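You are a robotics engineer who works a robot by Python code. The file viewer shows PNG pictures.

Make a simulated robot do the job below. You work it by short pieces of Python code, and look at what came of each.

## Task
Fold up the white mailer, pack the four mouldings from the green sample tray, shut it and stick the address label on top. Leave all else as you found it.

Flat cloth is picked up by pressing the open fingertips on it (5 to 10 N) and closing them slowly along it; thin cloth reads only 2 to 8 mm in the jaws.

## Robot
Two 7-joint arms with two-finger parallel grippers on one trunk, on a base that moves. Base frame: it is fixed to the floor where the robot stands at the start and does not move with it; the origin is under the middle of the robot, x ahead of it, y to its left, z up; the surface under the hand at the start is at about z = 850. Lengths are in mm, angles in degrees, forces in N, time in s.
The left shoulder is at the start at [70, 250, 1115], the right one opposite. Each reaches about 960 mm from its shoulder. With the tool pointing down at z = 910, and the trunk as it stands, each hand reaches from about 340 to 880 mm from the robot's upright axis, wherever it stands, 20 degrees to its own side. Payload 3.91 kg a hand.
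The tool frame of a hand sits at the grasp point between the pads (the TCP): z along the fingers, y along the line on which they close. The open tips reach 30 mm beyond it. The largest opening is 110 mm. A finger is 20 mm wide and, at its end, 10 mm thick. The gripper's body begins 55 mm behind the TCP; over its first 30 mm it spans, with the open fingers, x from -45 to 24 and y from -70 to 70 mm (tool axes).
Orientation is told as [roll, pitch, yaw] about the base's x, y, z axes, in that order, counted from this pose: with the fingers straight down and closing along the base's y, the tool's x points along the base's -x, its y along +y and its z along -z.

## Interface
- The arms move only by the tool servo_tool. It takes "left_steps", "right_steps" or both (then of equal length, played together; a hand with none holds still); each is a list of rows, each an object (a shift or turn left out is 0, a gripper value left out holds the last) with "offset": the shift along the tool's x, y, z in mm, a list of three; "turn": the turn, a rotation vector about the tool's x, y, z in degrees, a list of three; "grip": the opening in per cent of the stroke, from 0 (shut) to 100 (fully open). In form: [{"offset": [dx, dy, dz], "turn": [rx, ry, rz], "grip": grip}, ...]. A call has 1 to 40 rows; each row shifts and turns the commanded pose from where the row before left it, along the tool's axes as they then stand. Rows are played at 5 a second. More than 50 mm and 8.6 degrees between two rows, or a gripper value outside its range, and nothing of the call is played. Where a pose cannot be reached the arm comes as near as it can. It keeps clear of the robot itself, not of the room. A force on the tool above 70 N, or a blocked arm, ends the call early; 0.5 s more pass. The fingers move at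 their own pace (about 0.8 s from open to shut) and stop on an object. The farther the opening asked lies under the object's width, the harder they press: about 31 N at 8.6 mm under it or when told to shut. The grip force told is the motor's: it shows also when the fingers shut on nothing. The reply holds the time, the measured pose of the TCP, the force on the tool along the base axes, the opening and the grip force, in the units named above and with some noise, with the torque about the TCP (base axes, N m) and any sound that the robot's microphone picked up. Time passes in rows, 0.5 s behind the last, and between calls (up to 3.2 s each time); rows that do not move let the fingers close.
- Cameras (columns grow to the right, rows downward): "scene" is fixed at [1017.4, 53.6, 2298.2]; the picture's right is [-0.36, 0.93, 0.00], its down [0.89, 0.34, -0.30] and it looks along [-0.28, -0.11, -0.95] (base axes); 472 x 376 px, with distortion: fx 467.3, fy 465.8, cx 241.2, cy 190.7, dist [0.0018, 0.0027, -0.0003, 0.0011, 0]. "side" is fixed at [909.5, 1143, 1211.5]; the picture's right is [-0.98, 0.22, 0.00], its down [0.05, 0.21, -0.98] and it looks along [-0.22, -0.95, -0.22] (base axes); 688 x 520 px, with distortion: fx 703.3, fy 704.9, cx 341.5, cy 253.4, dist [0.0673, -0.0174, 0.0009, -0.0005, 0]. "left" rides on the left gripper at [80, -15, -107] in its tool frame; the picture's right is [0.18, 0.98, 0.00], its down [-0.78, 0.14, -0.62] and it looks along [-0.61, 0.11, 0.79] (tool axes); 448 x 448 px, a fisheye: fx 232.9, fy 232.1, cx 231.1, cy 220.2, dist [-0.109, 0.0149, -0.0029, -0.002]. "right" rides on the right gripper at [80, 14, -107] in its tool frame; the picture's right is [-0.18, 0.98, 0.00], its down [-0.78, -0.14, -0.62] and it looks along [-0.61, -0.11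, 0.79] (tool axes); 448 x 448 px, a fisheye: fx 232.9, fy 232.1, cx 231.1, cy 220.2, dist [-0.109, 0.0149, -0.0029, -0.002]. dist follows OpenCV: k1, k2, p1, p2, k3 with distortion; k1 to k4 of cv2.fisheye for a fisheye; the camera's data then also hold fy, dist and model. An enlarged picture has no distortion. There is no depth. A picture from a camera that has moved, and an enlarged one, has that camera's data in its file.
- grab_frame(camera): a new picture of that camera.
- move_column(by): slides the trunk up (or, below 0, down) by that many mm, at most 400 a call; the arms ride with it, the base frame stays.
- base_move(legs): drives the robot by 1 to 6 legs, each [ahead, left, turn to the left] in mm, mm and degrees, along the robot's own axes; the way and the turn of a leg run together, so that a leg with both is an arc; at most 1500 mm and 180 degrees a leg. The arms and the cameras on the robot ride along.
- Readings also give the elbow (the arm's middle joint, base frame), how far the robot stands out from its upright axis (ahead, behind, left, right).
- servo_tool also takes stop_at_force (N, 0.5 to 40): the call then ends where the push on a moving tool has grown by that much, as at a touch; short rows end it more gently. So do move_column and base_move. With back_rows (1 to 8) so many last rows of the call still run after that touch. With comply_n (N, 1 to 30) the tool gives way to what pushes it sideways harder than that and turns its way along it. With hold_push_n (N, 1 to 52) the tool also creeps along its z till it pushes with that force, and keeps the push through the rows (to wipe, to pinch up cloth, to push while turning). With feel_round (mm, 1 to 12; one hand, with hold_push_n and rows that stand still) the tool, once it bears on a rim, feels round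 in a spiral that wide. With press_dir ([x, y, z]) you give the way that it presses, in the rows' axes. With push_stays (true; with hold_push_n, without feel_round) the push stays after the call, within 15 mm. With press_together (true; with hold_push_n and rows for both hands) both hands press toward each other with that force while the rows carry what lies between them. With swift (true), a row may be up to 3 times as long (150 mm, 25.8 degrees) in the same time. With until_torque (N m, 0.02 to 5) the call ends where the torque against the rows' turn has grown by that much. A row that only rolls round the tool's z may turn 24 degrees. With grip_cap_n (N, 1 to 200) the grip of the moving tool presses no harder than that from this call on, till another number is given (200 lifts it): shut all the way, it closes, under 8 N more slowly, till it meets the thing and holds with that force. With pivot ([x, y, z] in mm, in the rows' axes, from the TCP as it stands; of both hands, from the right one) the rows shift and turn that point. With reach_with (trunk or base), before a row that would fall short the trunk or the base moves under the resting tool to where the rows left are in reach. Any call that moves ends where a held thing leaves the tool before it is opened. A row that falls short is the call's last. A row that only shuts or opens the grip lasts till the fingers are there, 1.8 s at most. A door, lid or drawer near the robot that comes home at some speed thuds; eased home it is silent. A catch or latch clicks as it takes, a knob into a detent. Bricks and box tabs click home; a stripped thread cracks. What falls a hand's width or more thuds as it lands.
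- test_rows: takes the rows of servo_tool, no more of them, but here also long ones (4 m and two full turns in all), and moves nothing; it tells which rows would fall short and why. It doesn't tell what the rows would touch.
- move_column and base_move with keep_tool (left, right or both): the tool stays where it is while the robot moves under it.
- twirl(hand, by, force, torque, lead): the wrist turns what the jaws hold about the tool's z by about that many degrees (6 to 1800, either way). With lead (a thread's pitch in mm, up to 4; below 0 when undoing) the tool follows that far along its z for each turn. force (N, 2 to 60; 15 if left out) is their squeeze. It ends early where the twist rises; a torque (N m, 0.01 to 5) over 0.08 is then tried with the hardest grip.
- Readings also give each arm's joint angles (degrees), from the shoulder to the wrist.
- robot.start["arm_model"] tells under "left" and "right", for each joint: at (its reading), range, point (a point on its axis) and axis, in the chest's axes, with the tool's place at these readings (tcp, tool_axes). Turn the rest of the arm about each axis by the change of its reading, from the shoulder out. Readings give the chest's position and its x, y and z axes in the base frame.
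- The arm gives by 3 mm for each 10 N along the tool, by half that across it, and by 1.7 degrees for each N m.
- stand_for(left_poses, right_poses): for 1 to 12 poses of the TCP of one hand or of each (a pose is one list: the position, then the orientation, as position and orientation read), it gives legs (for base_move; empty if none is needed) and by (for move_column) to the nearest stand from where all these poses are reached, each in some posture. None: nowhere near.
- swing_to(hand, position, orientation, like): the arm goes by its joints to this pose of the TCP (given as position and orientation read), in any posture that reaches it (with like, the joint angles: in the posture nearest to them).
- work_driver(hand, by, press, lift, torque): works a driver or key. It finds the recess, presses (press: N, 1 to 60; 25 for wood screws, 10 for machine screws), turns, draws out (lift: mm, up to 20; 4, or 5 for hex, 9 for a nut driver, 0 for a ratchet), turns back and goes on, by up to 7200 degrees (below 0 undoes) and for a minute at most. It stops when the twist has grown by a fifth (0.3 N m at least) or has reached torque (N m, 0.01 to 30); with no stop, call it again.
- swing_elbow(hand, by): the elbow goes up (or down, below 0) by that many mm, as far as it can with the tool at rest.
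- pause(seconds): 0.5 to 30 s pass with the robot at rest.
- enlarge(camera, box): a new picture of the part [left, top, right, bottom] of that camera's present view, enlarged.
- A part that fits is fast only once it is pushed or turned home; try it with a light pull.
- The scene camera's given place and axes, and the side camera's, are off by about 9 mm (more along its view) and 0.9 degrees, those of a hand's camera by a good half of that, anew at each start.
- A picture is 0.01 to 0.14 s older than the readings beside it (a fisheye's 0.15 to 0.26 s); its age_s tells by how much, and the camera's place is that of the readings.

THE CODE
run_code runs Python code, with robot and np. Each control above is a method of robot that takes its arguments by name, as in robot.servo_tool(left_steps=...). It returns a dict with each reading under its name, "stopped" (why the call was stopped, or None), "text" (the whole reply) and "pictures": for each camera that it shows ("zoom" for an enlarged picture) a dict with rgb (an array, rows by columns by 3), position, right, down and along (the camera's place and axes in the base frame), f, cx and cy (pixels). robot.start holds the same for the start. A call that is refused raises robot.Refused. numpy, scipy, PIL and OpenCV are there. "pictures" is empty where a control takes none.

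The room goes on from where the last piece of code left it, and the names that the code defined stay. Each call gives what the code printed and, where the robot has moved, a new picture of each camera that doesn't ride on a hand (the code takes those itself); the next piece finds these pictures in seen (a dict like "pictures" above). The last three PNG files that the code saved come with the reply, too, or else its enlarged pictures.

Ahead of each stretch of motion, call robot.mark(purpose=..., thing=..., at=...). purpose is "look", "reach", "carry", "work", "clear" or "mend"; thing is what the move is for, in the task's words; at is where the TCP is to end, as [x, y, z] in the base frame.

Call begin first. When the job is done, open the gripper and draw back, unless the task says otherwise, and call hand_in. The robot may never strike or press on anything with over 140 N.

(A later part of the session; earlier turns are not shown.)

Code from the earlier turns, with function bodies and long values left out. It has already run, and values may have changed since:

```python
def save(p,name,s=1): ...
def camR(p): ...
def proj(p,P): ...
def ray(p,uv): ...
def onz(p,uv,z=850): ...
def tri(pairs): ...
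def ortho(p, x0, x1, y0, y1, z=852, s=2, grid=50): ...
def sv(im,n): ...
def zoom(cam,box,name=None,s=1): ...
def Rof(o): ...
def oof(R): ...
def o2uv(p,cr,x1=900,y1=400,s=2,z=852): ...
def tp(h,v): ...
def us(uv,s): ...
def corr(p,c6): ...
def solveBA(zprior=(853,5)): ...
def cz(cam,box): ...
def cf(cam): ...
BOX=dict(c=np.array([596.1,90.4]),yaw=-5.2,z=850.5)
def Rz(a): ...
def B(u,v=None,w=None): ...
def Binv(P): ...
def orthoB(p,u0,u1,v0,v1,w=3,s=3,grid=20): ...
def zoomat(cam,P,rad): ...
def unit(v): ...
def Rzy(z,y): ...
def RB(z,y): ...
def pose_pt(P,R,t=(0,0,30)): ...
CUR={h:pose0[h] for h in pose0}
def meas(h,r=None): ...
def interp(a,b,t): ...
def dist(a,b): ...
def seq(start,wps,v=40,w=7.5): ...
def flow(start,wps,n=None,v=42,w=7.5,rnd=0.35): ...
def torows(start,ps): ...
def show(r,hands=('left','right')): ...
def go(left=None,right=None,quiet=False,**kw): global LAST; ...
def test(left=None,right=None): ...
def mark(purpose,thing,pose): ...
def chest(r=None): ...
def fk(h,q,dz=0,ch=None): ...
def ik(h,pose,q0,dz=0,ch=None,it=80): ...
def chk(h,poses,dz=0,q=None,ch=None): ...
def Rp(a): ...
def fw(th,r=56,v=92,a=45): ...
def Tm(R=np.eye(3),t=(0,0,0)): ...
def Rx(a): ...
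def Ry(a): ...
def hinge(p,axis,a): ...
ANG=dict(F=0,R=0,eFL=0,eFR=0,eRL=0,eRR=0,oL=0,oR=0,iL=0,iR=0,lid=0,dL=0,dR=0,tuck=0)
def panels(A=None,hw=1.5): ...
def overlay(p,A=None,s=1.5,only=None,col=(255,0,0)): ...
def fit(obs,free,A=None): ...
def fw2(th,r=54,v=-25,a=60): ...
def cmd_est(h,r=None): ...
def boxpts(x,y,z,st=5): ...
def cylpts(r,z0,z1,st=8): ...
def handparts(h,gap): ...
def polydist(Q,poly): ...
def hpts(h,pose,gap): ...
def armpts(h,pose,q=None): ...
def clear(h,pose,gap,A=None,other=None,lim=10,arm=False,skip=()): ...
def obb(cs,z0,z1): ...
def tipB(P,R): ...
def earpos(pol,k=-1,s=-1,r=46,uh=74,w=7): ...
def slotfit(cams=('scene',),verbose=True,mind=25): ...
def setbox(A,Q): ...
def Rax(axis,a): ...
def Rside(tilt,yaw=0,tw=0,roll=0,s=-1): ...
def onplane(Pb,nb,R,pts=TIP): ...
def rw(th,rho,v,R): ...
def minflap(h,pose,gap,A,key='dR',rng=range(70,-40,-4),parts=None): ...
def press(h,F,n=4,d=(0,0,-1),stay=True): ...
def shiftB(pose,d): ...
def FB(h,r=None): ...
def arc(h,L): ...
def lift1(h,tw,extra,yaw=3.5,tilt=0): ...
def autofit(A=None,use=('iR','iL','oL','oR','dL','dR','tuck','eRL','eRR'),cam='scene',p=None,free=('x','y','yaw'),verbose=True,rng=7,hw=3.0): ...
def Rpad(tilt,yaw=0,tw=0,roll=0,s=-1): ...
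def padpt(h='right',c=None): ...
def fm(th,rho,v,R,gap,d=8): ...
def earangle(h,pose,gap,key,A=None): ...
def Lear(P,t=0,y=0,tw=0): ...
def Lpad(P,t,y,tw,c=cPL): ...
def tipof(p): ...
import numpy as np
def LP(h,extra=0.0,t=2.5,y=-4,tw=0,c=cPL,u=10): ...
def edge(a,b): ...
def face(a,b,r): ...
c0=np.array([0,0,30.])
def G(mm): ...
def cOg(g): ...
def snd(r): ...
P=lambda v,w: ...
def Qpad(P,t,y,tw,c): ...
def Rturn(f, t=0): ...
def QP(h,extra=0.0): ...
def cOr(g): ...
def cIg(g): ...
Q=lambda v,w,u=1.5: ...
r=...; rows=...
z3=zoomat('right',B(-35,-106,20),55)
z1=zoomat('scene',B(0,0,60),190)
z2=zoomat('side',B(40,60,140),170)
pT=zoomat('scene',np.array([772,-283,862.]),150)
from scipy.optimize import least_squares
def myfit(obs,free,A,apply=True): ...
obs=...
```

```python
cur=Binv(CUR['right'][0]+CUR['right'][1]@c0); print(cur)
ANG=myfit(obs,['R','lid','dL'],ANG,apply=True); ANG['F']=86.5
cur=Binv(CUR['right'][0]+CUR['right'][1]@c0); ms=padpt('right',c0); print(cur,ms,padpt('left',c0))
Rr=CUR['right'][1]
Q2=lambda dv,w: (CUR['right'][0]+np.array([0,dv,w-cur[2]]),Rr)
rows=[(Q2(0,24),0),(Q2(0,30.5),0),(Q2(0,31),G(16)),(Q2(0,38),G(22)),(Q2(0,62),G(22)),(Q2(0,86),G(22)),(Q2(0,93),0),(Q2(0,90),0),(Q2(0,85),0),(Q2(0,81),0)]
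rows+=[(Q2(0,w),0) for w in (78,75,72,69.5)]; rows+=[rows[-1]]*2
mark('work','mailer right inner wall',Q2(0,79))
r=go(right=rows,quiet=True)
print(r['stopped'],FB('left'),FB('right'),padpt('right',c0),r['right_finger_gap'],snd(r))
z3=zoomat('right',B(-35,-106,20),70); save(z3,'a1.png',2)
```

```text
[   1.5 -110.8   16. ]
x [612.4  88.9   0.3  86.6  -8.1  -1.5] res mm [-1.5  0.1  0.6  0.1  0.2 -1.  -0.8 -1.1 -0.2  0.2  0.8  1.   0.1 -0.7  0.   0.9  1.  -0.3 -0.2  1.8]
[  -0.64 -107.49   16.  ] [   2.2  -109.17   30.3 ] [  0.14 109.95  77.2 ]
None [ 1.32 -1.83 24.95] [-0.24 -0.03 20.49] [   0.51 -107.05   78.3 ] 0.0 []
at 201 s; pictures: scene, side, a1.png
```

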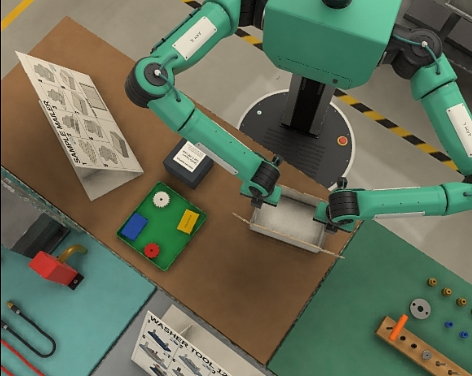

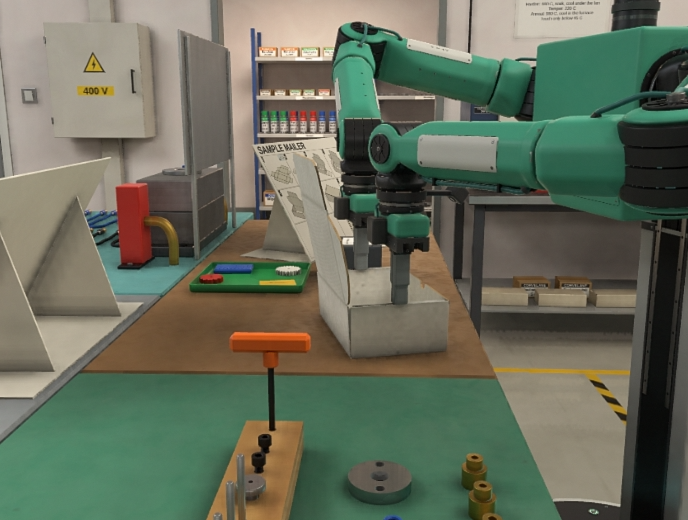

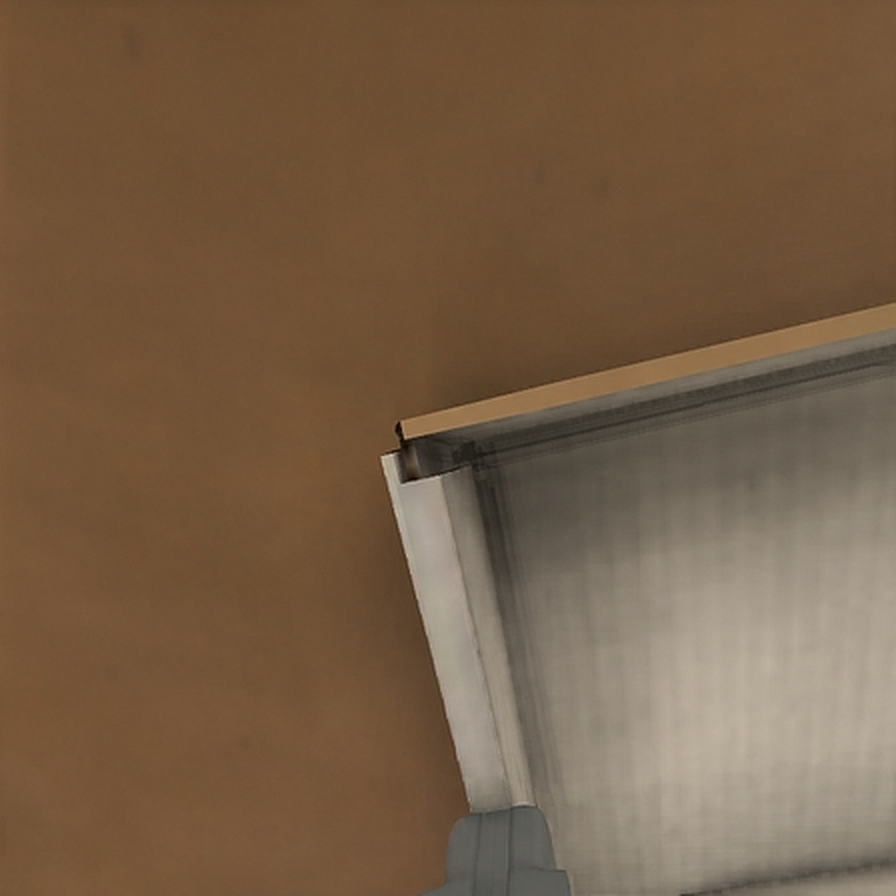

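```python
from scipy.spatial.transform import Rotation as Ro, Slerp
def Rv(deg): # rotation about the box's v axis; + leans the top away from the robot
    ax=B(0,1,0)-B(0,0,0); return Ro.from_rotvec(np.radians(deg)*ax/np.linalg.norm(ax)).as_matrix()
def RD(lean,tilt=55,s=-1): return Rv(lean)@Rside(tilt,0,0,0,s=s)
print(RD(0),RD(0,55,1))
def cN(g): return np.array([0,-(g/2+10),30.])
def cF(g): return np.array([0,g/2,30.])
Lp_=(meas('left'),0)
def lidA(psi,**k): return dict(ANG,lid=psi+(90-ANG['R']),**k)
g=64
spec=[((93,-185,150),lidA(-11.5),cN(g),g),((92,-150,134),lidA(-11.5),cN(g),g),((60,-149,134),lidA(5,dR=14),cN(g),g),((45,-143,134),lidA(5,dR=35),cN(g),g),((33,-131,134),lidA(5,dR=57),cN(g),g),((27,-116,134),lidA(3,dR=78),cN(g),g),((27,-102,134),lidA(-3,dR=96),cN(g),g),((34,-84,134),lidA(-5,dR=120),cN(g),g)]
WD=[]
for P,A,c,gg in spec:
    p=pose_pt(B(*P),RD(7),c); WD.append((p,G(gg)))
    print(P,clear('right',p,gg,A,other=Lp_,lim=14))
for P,A,gg in [((96,-68,134),lidA(-10,dR=145),44),((88,-63,134),lidA(-8,dR=163),22),((86,-62,134),lidA(-7,dR=175),9)]:
    p=pose_pt(B(*P),RD(7),cF(gg)); WD.append((p,G(gg)))
    print(P,clear('right',p,gg,A,other=Lp_,lim=14))
for psi in (2,4,6,8,10): print(psi,clear('left',Lp_[0],0,lidA(psi),lim=10,skip=('oL','iL','eFL','eRL')))
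chk('right',[WD[0][0],WD[4][0],WD[-1][0]])
```

```text
[[-0.    1.   -0.  ]
 [ 0.57  0.01  0.82]
 [ 0.82  0.   -0.57]] [[ 0.   -1.    0.  ]
 [-0.57 -0.01 -0.82]
 [ 0.82  0.   -0.57]]
(93, -185, 150) 
(92, -150, 134) f-~dR 9
(60, -149, 134) f-~dR -1
(45, -143, 134) f-~dR -1
(33, -131, 134) f-~dR -1
(27, -116, 134) f-~dR -1
(27, -102, 134) f-~dR -1
(34, -84, 134) f-~dR -1
(96, -68, 134) f+~lid 6; f+~dR 6; f-~dR 4
(88, -63, 134) f+~lid 2; f+~dR 2; f-~dR 3
(86, -62, 134) f+~lid 1; f+~dR 1; f-~lid 5; f-~dR 0; body~lid 14; body~dR 14
2 
4 
6 wrist~tuck 7
8 wrist~tuck 3
10 body~lid 7; body~tuck 8; body~dL 7; wrist~tuck -1
[ 81.  41. -90.  80. -42.  58. -67.] err 0 0 margin 57 elbowB [-146. -582.  318.] wristB [ 150. -365.  270.]
[ 75.  41. -86.  93. -54.  50. -55.] err 0 0 margin 51 elbowB [-156. -586.  290.] wristB [  90. -311.  254.]
[ 74.  33. -83.  90. -61.  49. -47.] err 0 0 margin 54 elbowB [-126. -538.  274.] wristB [  97. -242.  260.]
at 201 s; pictures: none, as the robot has not moved
```

```python
CUR['right']=cmd_est('right')
R0=CUR['right'][1]; R1=RD(7)
sl=Slerp([0,1],Ro.from_matrix([R0,R1]))
g=64
pre=[(tipB((0,-109,88),R0),0,15)]
W=[(tipB((0,-135,115),sl(0.1).as_matrix()),0),(tipB((12,-190,138),sl(0.4).as_matrix()),G(30)),(tipB((75,-215,148),sl(0.75).as_matrix()),G(g)),(pose_pt(B(95,-185,146),R1,cN(g)),G(g)),(pose_pt(B(92,-150,134),R1,cN(g)),G(g))]
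rows1=seq(CUR['right'],pre)+flow(pre[0][0],W,v=32,w=8)
for p,gg in rows1: print(np.round(tipof(p)),round(gg),clear('right',p,gg*1.1,ANG,other=Lp_,lim=12))
W2=[(pose_pt(B(u,v,134),R1,cN(g)),G(g)) for u,v in [(60,-149),(45,-143),(34,-131),(30,-116),(32,-103)]]
rows2=flow(W[-1][0],W2,v=14,rnd=0.25)
print(len(rows1),len(rows2),test(right=rows1+rows2)['text'])
```

```text
[   0. -108.   80.] 0 f+~oR 4; f+~iR 1; f-~oR 1; f-~iR 1
[  -0. -109.   88.] 0 f+~oR 10; f+~iR 9; f-~oR 9; f-~iR 9
[  -0. -116.   95.] 0 
[   0. -129.  109.] 0 
[   2. -144.  119.] 27 
[   4. -158.  124.] 27 
[   7. -171.  130.] 27 
[  12. -182.  135.] 27 
[  20. -191.  138.] 58 
[  31. -198.  141.] 58 f+~dR 11
[  44. -203.  143.] 58 f+~dR 7
[  57. -208.  145.] 58 
[  70. -211.  147.] 58 
[  86. -208.  146.] 58 
[ 103. -201.  145.] 58 
[ 121. -192.  143.] 58 
[ 135. -180.  139.] 58 
[ 135. -160.  132.] 58 f-~dR 12
[ 134. -150.  129.] 58 f-~dR 9
every row is in reach
19 9 every row is in reach
at 201 s; pictures: scene, side
```

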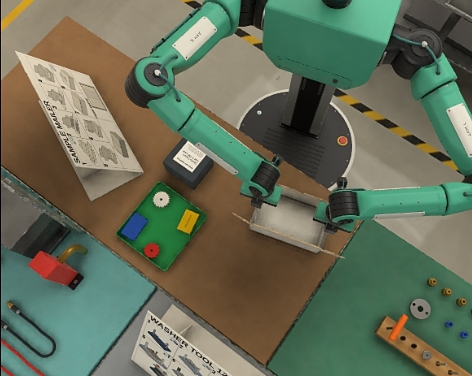

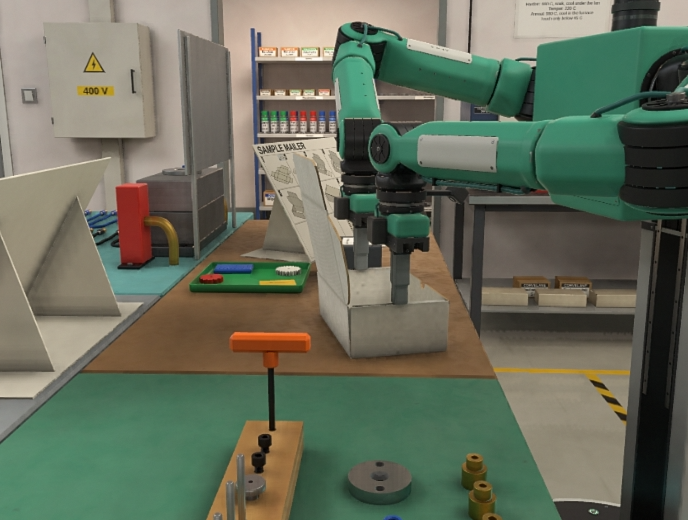

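```python
rows1=[(p,0 if i<12 else G(g)) for i,(p,gg) in enumerate(rows1)]
mark('reach','mailer right dust flap',rows1[-1][0])
r=go(right=rows1,quiet=True)
print(r['stopped'],FB('right'),padpt('right',cN(g)))
mark('work','mailer right dust flap',rows2[-1][0])
r=go(right=rows2,quiet=True)
print(r['stopped'],FB('left'),FB('right'),padpt('right',cN(g)),snd(r))
pr=cf('right'); A=lidA(0,dR=95)
z1=zoomat('scene',B(30,-40,110),170); z2=zoomat('side',B(40,0,160),170)
sv(overlay(z1,A,2,only=['F','R','lid','tuck','dL','dR']),'a1.png'); sv(overlay(z2,A,1.3,only=['F','R','lid','tuck','dL','dR']),'a2.png'); sv(overlay(pr,A,2,only=['F','R','lid','tuck','dL','dR']),'a3.png')
```

```text
None [-0.7  0.7 -0.1] [  90.69 -152.    131.08]
None [-1.3   0.31 26.3 ] [-0.11 -1.6   1.3 ] [  31.77 -105.99  132.28] []
at 207 s; pictures: scene, side, a1.png, a2.png, a3.png
```

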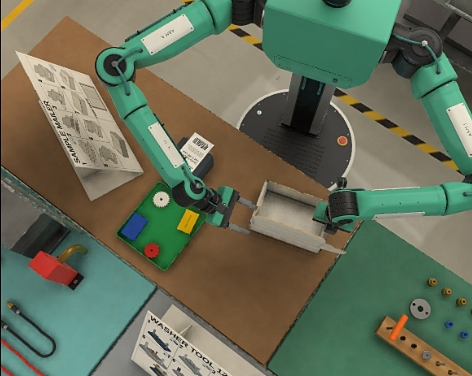

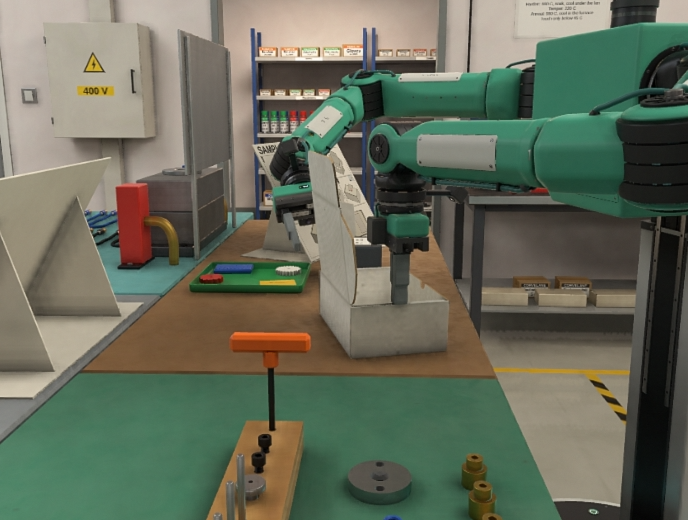

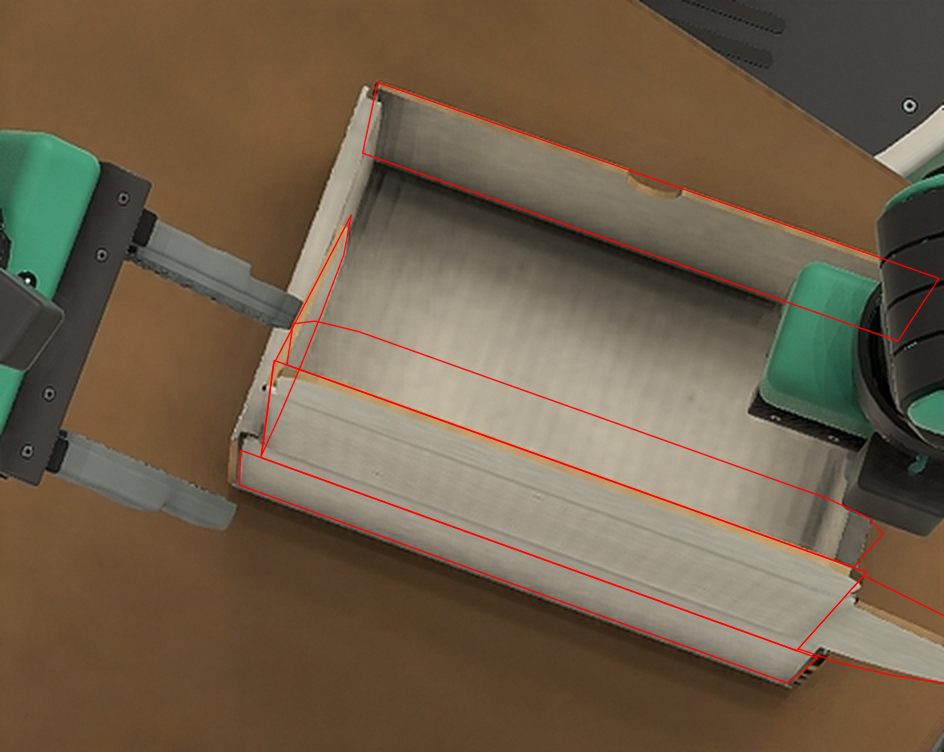

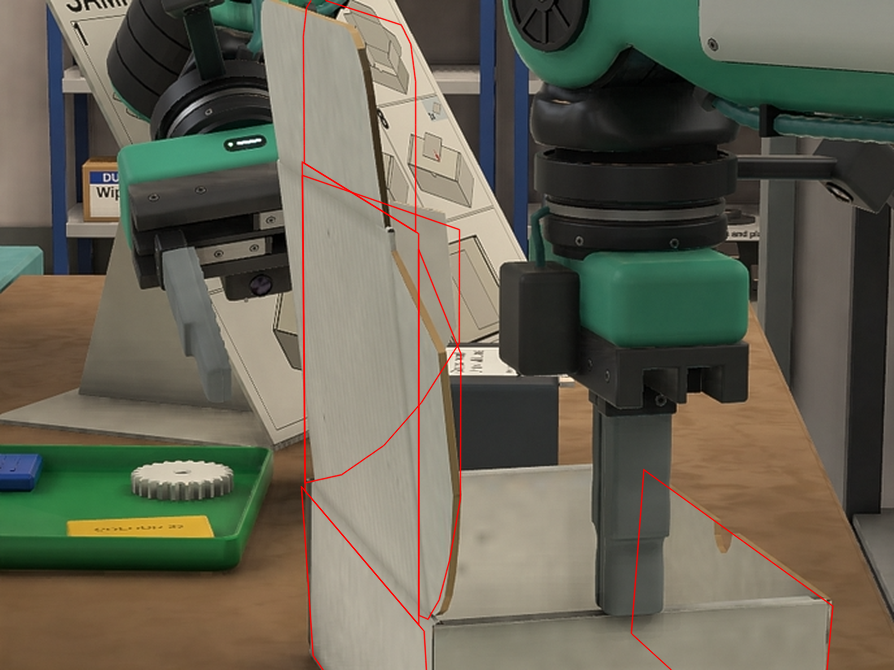

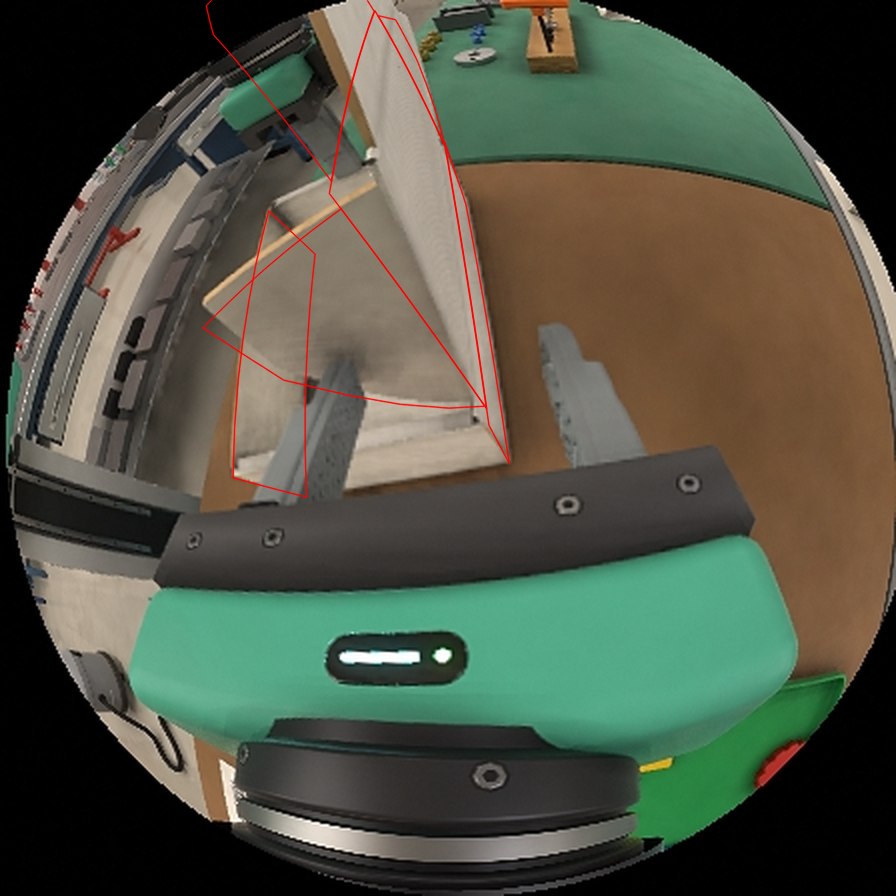

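```python
rows=[(pose_pt(B(35,-92,134),R1,cN(64)),G(64)),(pose_pt(B(39,-82,134),R1,cN(64)),G(64))]
gp=64
for uf,v,gg in [(107,-74,56),(102,-68,46),(97,-64,36),(92,-61,26),(88,-59,17),(85.5,-58,11),(85,-58,9)]:
    rows.append((pose_pt(B(uf,v,134),R1,cF(gg)),G(gp))); gp=gg
rows+=[(rows[-1][0],G(9))]*2
print([clear('right',p,gg*1.1,lidA(-7,dR=170),other=Lp_,lim=6,skip=('dR','lid')) for p,gg in rows])
mark('work','mailer right dust flap',rows[-1][0])
r=go(right=rows,quiet=True,grip_cap_n=12)
print(r['stopped'],FB('left'),FB('right'),padpt('right',c0),r['right_finger_gap'],r['right_gripper_force'],snd(r))
pr=cf('right'); save(pr,'a3.png',2)
z1=zoomat('scene',B(70,-70,150),90); save(z1,'a1.png',1.5)
```

```text
['', '', '', '', '', '', '', '', '', '', '']
None [-0.74  0.07 26.29] [-0.49 -0.4   0.1 ] [ 80.82 -59.06 130.49] 8.8 10.9 []
at 212 s; pictures: scene, side, a3.png, a1.png
```

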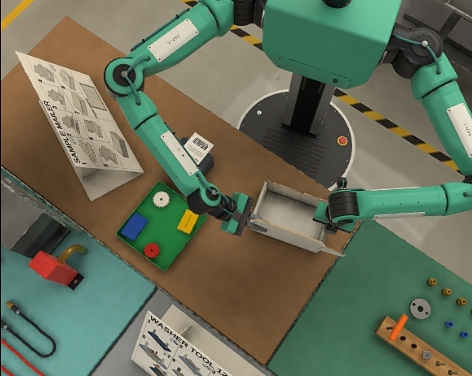

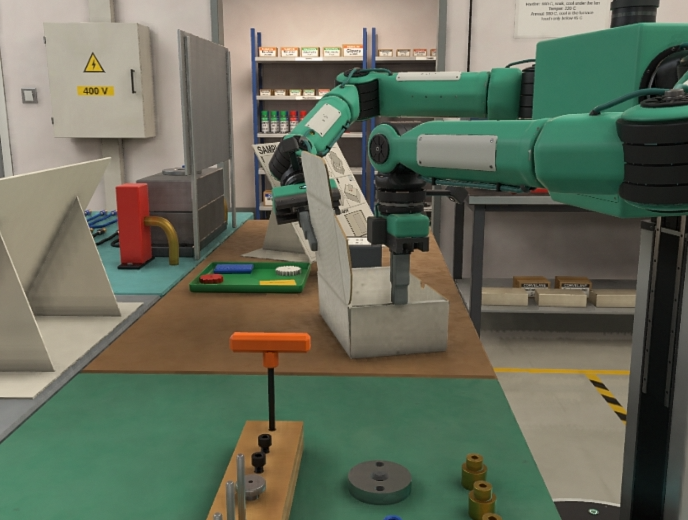

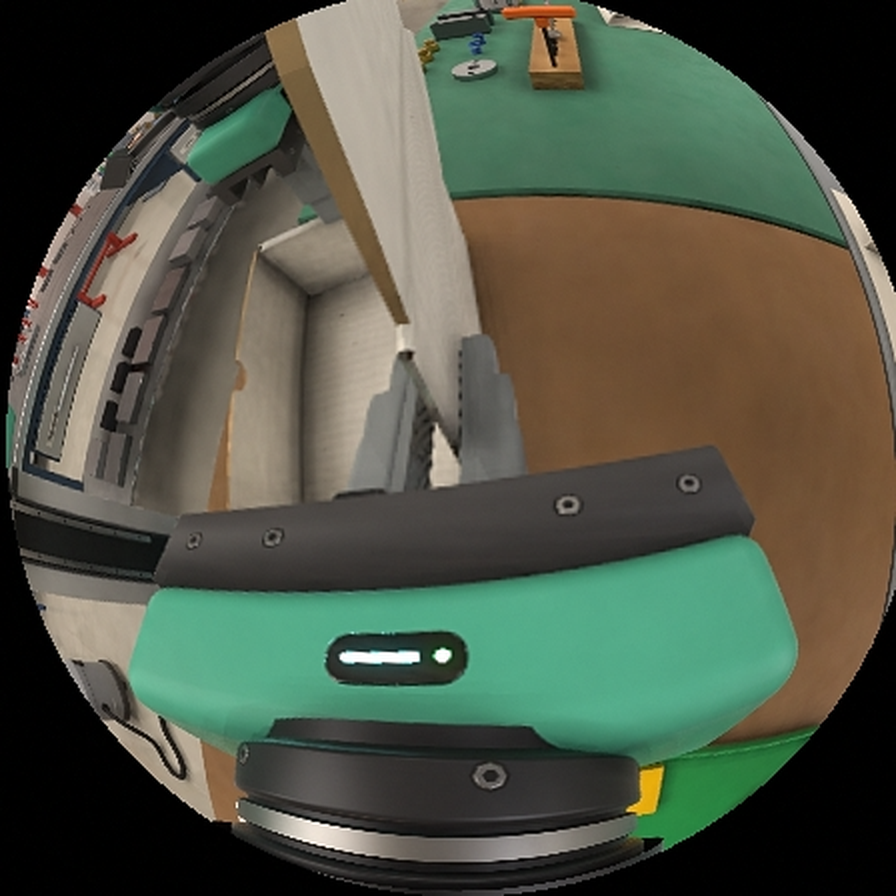

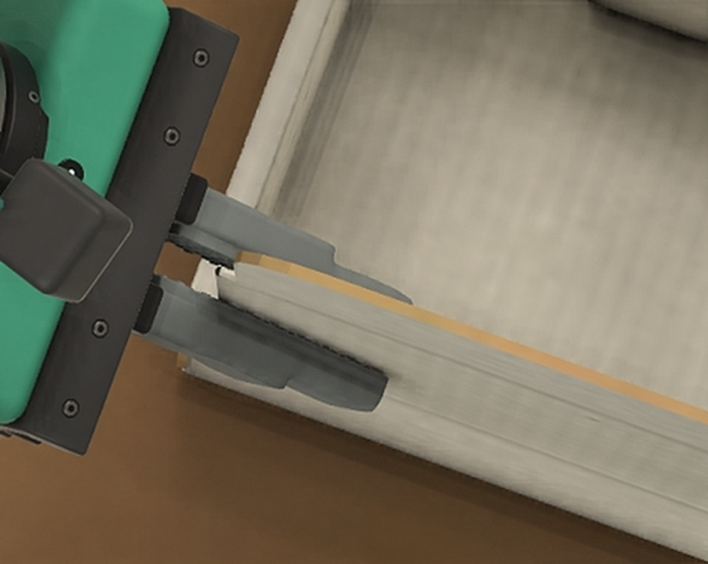

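```python
pS1=zoomat('side',np.array([772,-283,860.]),150); save(pS1,'a1.png',1.6)
pB=zoomat('scene',np.array([808,-362,862.]),62); save(pB,'a2.png',2)
pY=zoomat('scene',np.array([732,-205,857.]),62); save(pY,'a3.png',2)
```

```text
at 212 s; pictures: a1.png, a2.png, a3.png
```

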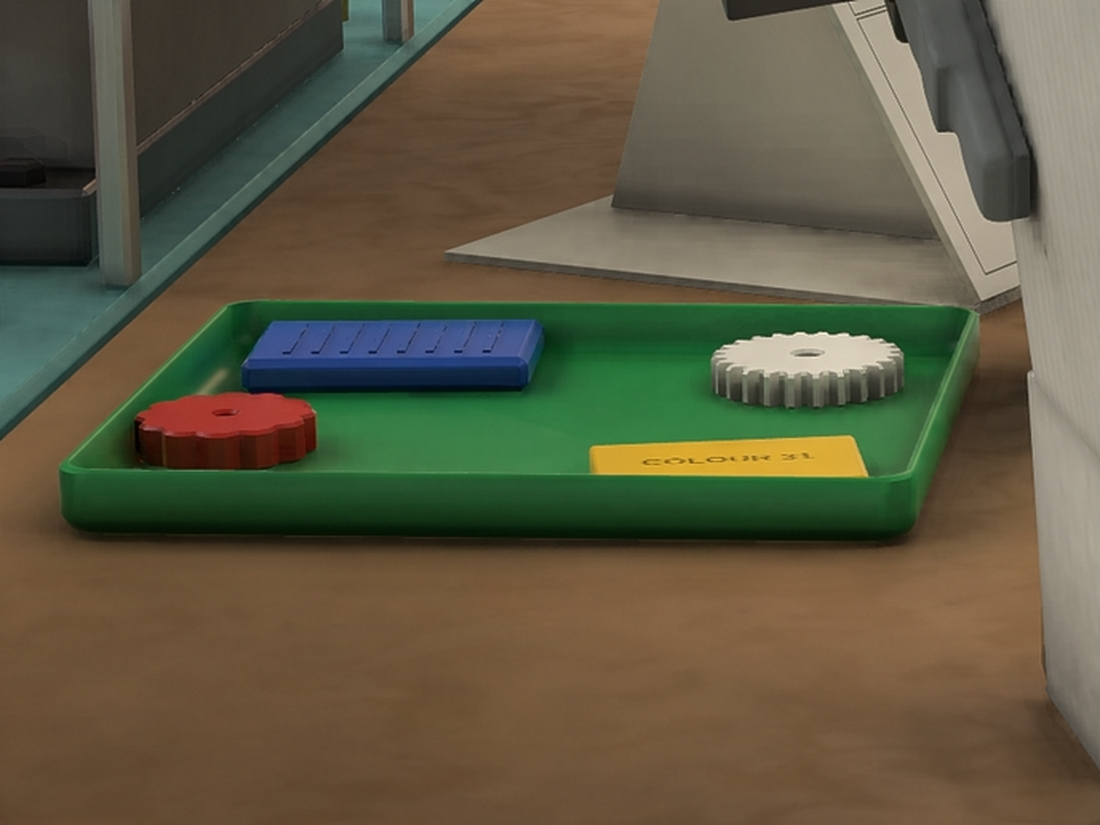

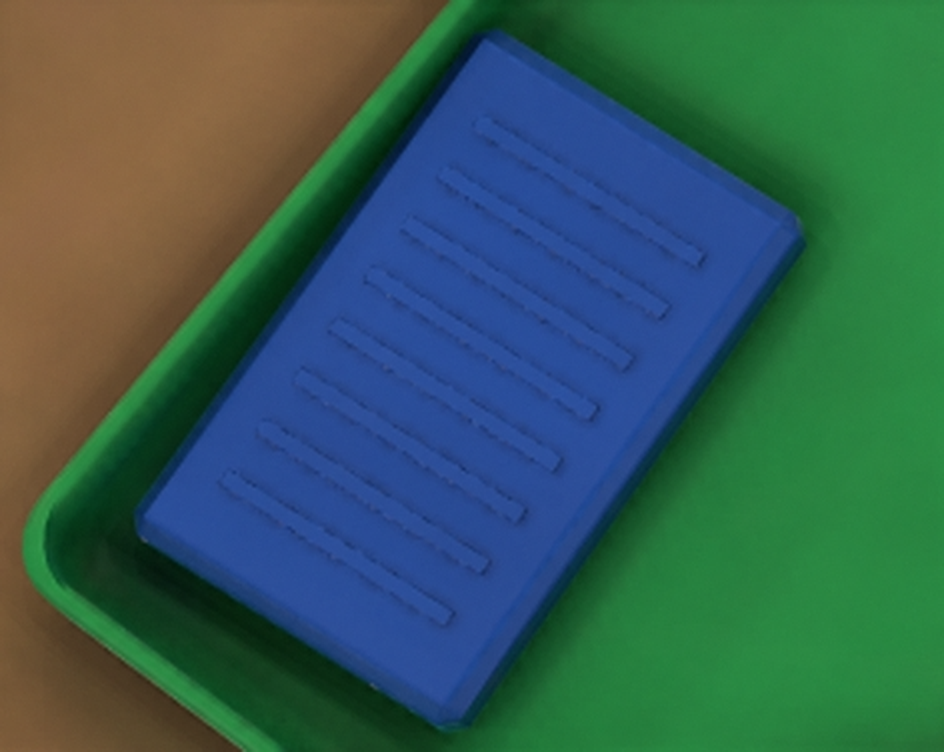

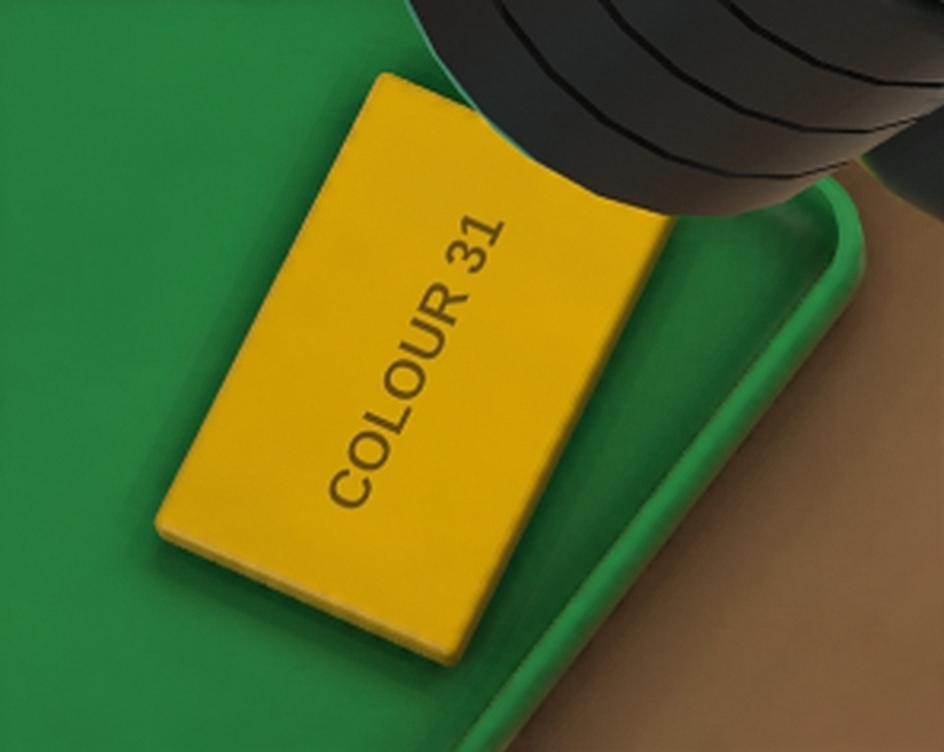

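```python
def T2(a,b): 
    out=tri([(pT,us(a,2)),(pS1,us(b,1.6))]); return out
for n,a,b in [('gear',(464,122),(808,353)),('red',(368,634),(227,412)),('yel near-right',(720,222),(853,436)),('yel far-right',(623,413),(591,446))]:
    print(n,T2(a,b))
zt=862
O=lambda p,uv,z: np.asarray(onz(p,us(uv,2),z))
gear=O(pT,(464,122),862); red=O(pT,(368,634),863)
print('gear',gear,np.linalg.norm(O(pT,(379,122),862)-O(pT,(550,122),862)),'red',red,np.linalg.norm(O(pT,(290,634),863)-O(pT,(447,634),863)))
yel=np.array([O(pT,uv,861) for uv in [(720,221),(844,274),(751,469),(622,412)]]); print(yel, np.linalg.norm(np.diff(np.vstack([yel,yel[:1]]),axis=0),axis=1))
blu=np.array([O(pB,uv,861) for uv in [(484,22),(806,222),(458,730),(130,522)]]); print(blu, np.linalg.norm(np.diff(np.vstack([blu,blu[:1]]),axis=0),axis=1))
# inner rim lines of the tray
wR=np.array([O(pB,uv,867.5) for uv in [(465,10),(65,508)]]); wF=np.array([O(pB,uv,867.5) for uv in [(70,580),(275,748)]]); wL=np.array([O(pY,uv,867.5) for uv in [(812,285),(460,745)]]); wN=np.array([O(pT,uv,867.5) for uv in [(545,10),(890,268)]])
def dl(p,l): d=(l[1]-l[0])[:2]; d/=np.linalg.norm(d); return abs(np.cross(d,(p-l[0])[:2]))
print('blue-right',[round(dl(p,wR),1) for p in blu],'blue-far',[round(dl(p,wF),1) for p in blu])
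print('yel-left',[round(dl(p,wL),1) for p in yel],'yel-near',[round(dl(p,wN),1) for p in yel])
print('gear',dl(gear,wR),dl(gear,wN),'red',dl(red,wF),dl(red,wL))
print(wR,wF,wL,wN)
```

```text
gear (array([ 696.25, -319.07,  864.  ]), [np.float64(0.25333039421994696), np.float64(0.25333039421993986)])
red (array([ 858.09, -280.74,  865.43]), [np.float64(0.21738606379869232), np.float64(0.2173860637984906)])
yel near-right (array([ 697.6 , -230.44,  861.96]), [np.float64(0.25357524870995457), np.float64(0.2535752487100809)])
yel far-right (array([ 765.97, -235.08,  862.12]), [np.float64(0.05149932865227101), np.float64(0.051499328652053075)])
gear [ 696.07 -319.61  862.  ] 54.56013339559211 red [ 858.05 -281.31  863.  ] 48.374569299312206
[[ 697.35 -230.77  861.  ]
 [ 699.6  -187.39  861.  ]
 [ 768.16 -190.93  861.  ]
 [ 765.54 -235.72  861.  ]] [43.44 68.66 44.87 68.37]
[[ 763.84 -380.53  861.  ]
 [ 773.68 -330.12  861.  ]
 [ 850.91 -344.63  861.  ]
 [ 840.92 -395.57  861.  ]] [51.36 78.57 51.91 78.53]
blue-right [np.float64(0.8), np.float64(52.1), np.float64(57.6), np.float64(5.8)] blue-far [np.float64(88.5), np.float64(94.3), np.float64(16.3), np.float64(10.5)]
yel-left [np.float64(66.4), np.float64(23.9), np.float64(9.4), np.float64(53.3)] yel-near [np.float64(19.5), np.float64(9.3), np.float64(76.0), np.float64(86.3)]
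gear 42.61023603878225 43.672692502956295 red 28.550851854177942 73.08747603782233
[[ 764.34 -381.53  867.5 ]
 [ 842.95 -402.11  867.5 ]] [[ 851.3  -397.49  867.5 ]
 [ 861.97 -363.7   867.5 ]] [[ 706.   -164.34  867.5 ]
 [ 780.7  -184.6   867.5 ]] [[ 653.71 -308.82  867.5 ]
 [ 694.08 -173.44  867.5 ]]
at 212 s; pictures: none, as the robot has not moved
```

```python
def RT(yaw): return Rz(yaw)@np.array([[-1.,0,0],[0,1,0],[0,0,-1]])   # fingers down, closing along y turned by yaw, camera toward the robot
print(np.round(RT(25),2),np.round(Rpad(0,25,0,0),2))
def TP(xyz,R): return pose_pt(np.array(xyz,float),R,c0)
gear=np.array([696.2,-319.1,864.]); red=np.array([858.1,-280.7,865.4])
ANG=lidA(-5,dR=92)
# let go of the flap
rowsO=[(pose_pt(B(86,-58,134),R1,cF(16)),G(20)),(pose_pt(B(88,-62,136),R1,cF(32)),G(40)),(pose_pt(B(90,-78,145),R1,cF(48)),G(55)),(pose_pt(B(92,-105,155),R1,cF(60)),G(64))]
pG=TP(gear+[0,0,48],RT(25))
sl=Slerp([0,1],Ro.from_matrix([R1,RT(25)]))
W=[(tipB((62,-160,158),sl(0.1).as_matrix()),G(64)),(tipB((75,-290,130),sl(0.55).as_matrix()),G(64)),(TP(gear+[0,0,75],sl(0.93).as_matrix()),G(64)),(pG,G(64))]
rowsR=flow(rowsO[-1][0],W,v=40,w=8.2)
for p,gg in rowsR: 
    c=clear('right',p,gg*1.1,ANG,other=Lp_,lim=12,arm=False)
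    if c: print(np.round(tipof(p)),c)
print(len(rowsR),test(right=rowsO+rowsR)['text'])
# left hand: from the wall top to behind the left dust flap
RL=RD(7,55,1); print(np.round(RL,2))
def cNl(g): return np.array([0,(g/2+10),30.])
def cFl(g): return np.array([0,-g/2,30.])
Lc=cmd_est('left'); print(tipof(Lc),tipof(CUR['left']))
sl2=Slerp([0,1],Ro.from_matrix([CUR['left'][1],RL]))
preL=[(tipB((0,110,78),CUR['left'][1]),0,12),(tipB((0,111,90),CUR['left'][1]),0,15)]
WL=[(tipB((0,137,117),sl2(0.1).as_matrix()),0),(tipB((12,192,138),sl2(0.4).as_matrix()),0),(tipB((75,212,148),sl2(0.75).as_matrix()),0),(pose_pt(B(95,185,146),RL,cNl(64)),G(64)),(pose_pt(B(92,150,134),RL,cNl(64)),G(64))]
rowsL=seq(CUR['left'],preL)+flow(preL[-1][0],WL,v=32,w=8)
rowsL=[(p,0 if i<len(rowsL)-7 else G(64)) for i,(p,gg) in enumerate(rowsL)]
for p,gg in rowsL[2:]: 
    c=clear('left',p,gg*1.1,ANG,lim=12)
    if c: print(np.round(tipof(p)),c)
print(len(rowsL),test(left=rowsL)['text'])
chk('left',[WL[1][0],WL[2][0],WL[-1][0],pose_pt(B(85,58,134),RL,cFl(9))])
```

```text
[[-0.91 -0.42  0.  ]
 [-0.42  0.91  0.  ]
 [ 0.    0.   -1.  ]] [[-0.9  -0.43  0.  ]
 [-0.43  0.9   0.  ]
 [ 0.    0.   -1.  ]]
[  62. -117.  159.] f+~lid 12; f+~dR 12; f-~dR 10
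every row is in reach
18 every row is in reach
[[ 0.1  -0.99 -0.07]
 [-0.57 -0.   -0.82]
 [ 0.81  0.12 -0.57]]
[  0.41 110.31  69.52] [  0.09 113.31  67.  ]
[135. 180. 139.] f+~dL 11
[135. 160. 132.] f+~dL 8
[134. 150. 129.] f+~dL 5
every row is in reach
19 every row is in reach
[  85.   59.  -89.   99.  -69.   85. -106.] err 0 0 margin 30 elbowB [-229.  494.  354.] wristB [ 63. 266. 339.]
[ 81.  57. -87.  81. -50.  82. -93.] err 0 0 margin 33 elbowB [-223.  489.  338.] wristB [122. 356. 307.]
[ 74.  51. -82.  75. -43.  71. -76.] err 0 0 margin 44 elbowB [-195.  460.  301.] wristB [149. 330. 254.]
[ 71.  51. -80.  91. -50.  59. -63.] err 0 0 margin 53 elbowB [-199.  461.  290.] wristB [ 96. 238. 260.]
at 212 s; pictures: scene, side
```

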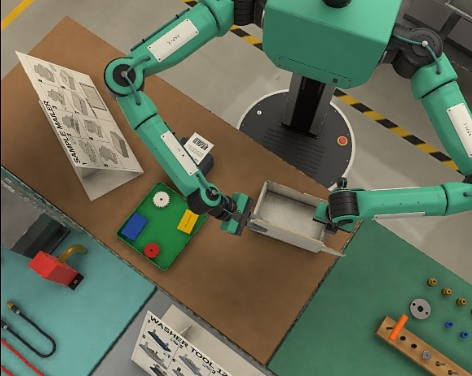

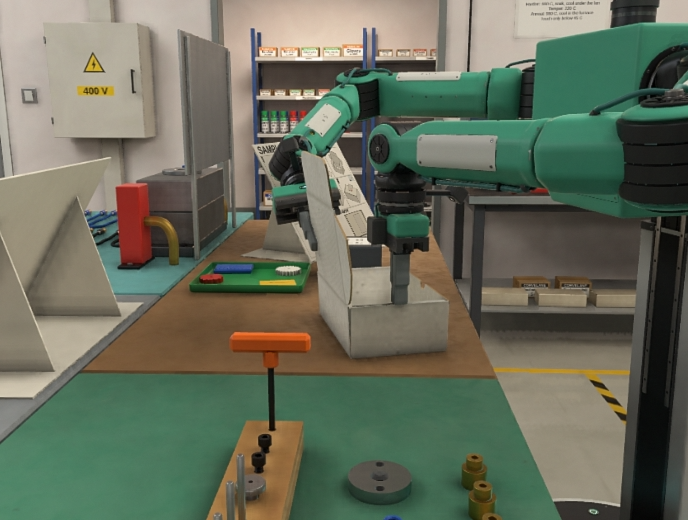

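```python
rowsL=seq(CUR['left'],preL)+flow(preL[-1][0],WL[:-1],v=32,w=8)
rowsL=[(p,0 if i<len(rowsL)-4 else G(64)) for i,(p,gg) in enumerate(rowsL)]
print(len(rowsL),[c for c in [clear('left',p,gg*1.1,ANG,lim=10) for p,gg in rowsL[2:]] if c])
mark('clear','mailer right dust flap',rowsO[-1][0])
r=go(right=rowsO,quiet=True,grip_cap_n=15)
print(r['stopped'],FB('right'),r['right_finger_gap'])
n=max(len(rowsL),len(rowsR))
rowsL+= [rowsL[-1]]*(n-len(rowsL)); rowsR+=[rowsR[-1]]*(n-len(rowsR))
mark('reach','white gear moulding',pG)
r=go(left=rowsL,right=rowsR,quiet=True)
print(r['stopped'],FB('left'),FB('right'),meas('right')[0]-CUR['right'][0],snd(r))
pr=cf('right'); save(pr,'a1.png',2)
z1=zoomat('scene',B(0,0,60),170); sv(overlay(z1,ANG,2,only=['F','R','lid','tuck','dL','dR','oL','oR']),'a2.png')
```

```text
18 []
None [0.3 0.6 0.4] 64.1
None [-0.9  0.2  0.5] [ 0.3  0.1 -0.1] [-2.1 -2.3 -1.6] []
at 218 s; pictures: scene, side, a1.png, a2.png
```

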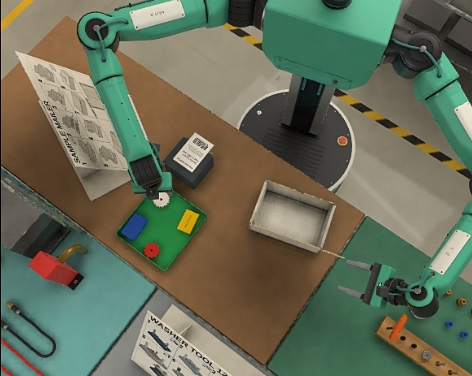

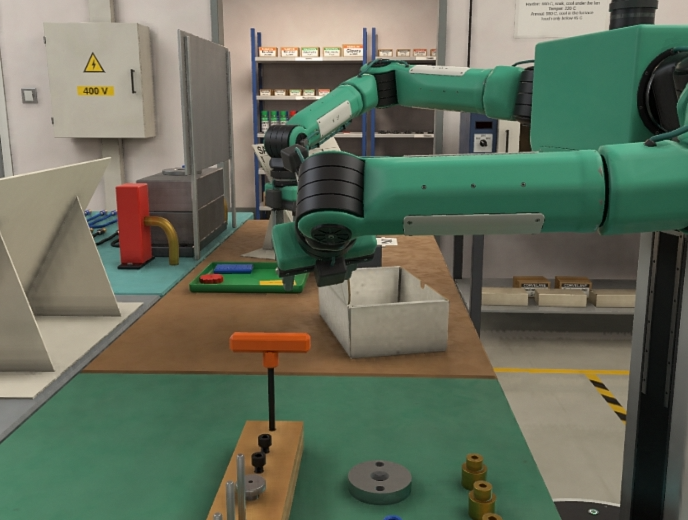

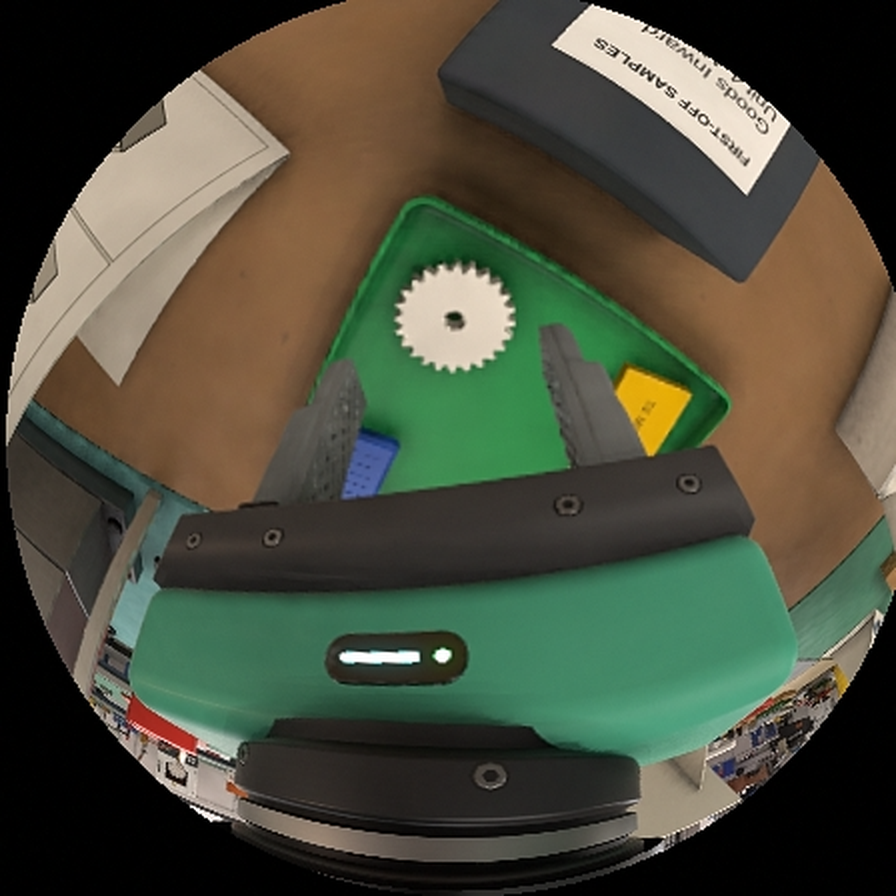

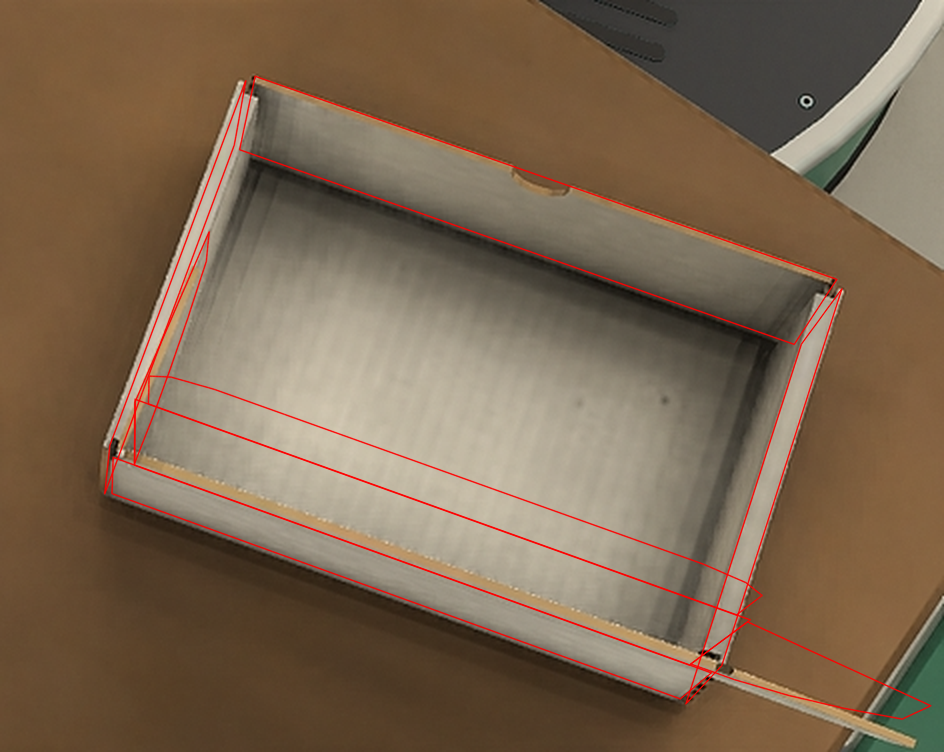

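```python
ANG=lidA(-12.5,dR=92)
CUR['right']=meas('right'); CUR['left']=meas('left'); Lp_=(CUR['left'],64)
gh=np.asarray(onz(pr,us((455,319),2),864)); print(gh,gear)
print('yellow corners by hand cam',np.asarray(onz(pr,us((627,364),2),862)),np.asarray(onz(pr,us((692,394),2),862)),yel[:2])
print('blue',np.asarray(onz(pr,us((401,440),2),862)),blu[1])
def carry(p_pick,Rpl,Pb,hover=100,gc=0):
    R0=p_pick[1]; sl=Slerp([0,1],Ro.from_matrix([R0,Rpl])); t0=Binv(p_pick[0]+R0@c0)
    W=[(tipB((t0[0],t0[1],t0[2]+35),R0),gc),(tipB((t0[0]*0.75-10,t0[1]*0.75-40,hover+2),sl(0.25).as_matrix()),gc),(tipB((-45,-185,hover+4),sl(0.75).as_matrix()),gc),(tipB((-45,-75,hover),Rpl),gc),(tipB((Pb[0]*0.8-6,Pb[1]-6,62),Rpl),gc),(tipB((Pb[0],Pb[1],Pb[2]+12),Rpl),gc)]
    return W
def chkrows(h,rows,gap,lim=10,skip=(),other=None):
    for p,gg in rows:
        c=clear(h,p,gap,ANG,other=other,lim=lim,skip=skip)
        if c: print('  ',np.round(tipof(p)),c)
pPick=TP([gh[0],gh[1],855.0],RT(25))
W=carry(pPick,RT(5),(22,50,5.3))
rowsC=flow(pPick,W,v=42,w=8)
print(len(rowsC)); chkrows('right',rowsC,54,other=Lp_,skip=('floor',))
```

```text
[ 694.91 -321.7   864.  ] [ 696.2 -319.1  864. ]
yellow corners by hand cam [ 695.22 -236.01  862.  ] [ 699.79 -190.75  862.  ] [[ 697.35 -230.77  861.  ]
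 [ 699.6  -187.39  861.  ]]
blue [ 767.91 -332.77  862.  ] [ 773.68 -330.12  861.  ]
17
   [  80. -411.   19.] f+~tray 1; f-~tray 1
at 218 s; pictures: none, as the robot has not moved
```

```python
gx=np.array([695.4,-320.7])
pPick=TP([gx[0],gx[1],856.0],RT(25))
rows=[(TP([gx[0],gx[1],885],RT(25)),G(64)),(TP([gx[0],gx[1],866],RT(25)),G(64)),(TP([gx[0],gx[1],858],RT(25)),G(64)),(pPick,G(64)),(pPick,0),(pPick,0)]
mark('reach','white gear moulding',pPick)
r=go(right=rows,quiet=True,grip_cap_n=15)
print(r['stopped'],FB('right'),meas('right')[0]-CUR['right'][0],r['right_finger_gap'],r['right_gripper_force'],snd(r))
pr=cf('right'); save(pr,'a1.png',2)
```

```text
None [-0.08  0.19 -0.24] [-0.2 -0.3  0. ] 53.0 12.8 []
at 220 s; pictures: scene, side, a1.png
```

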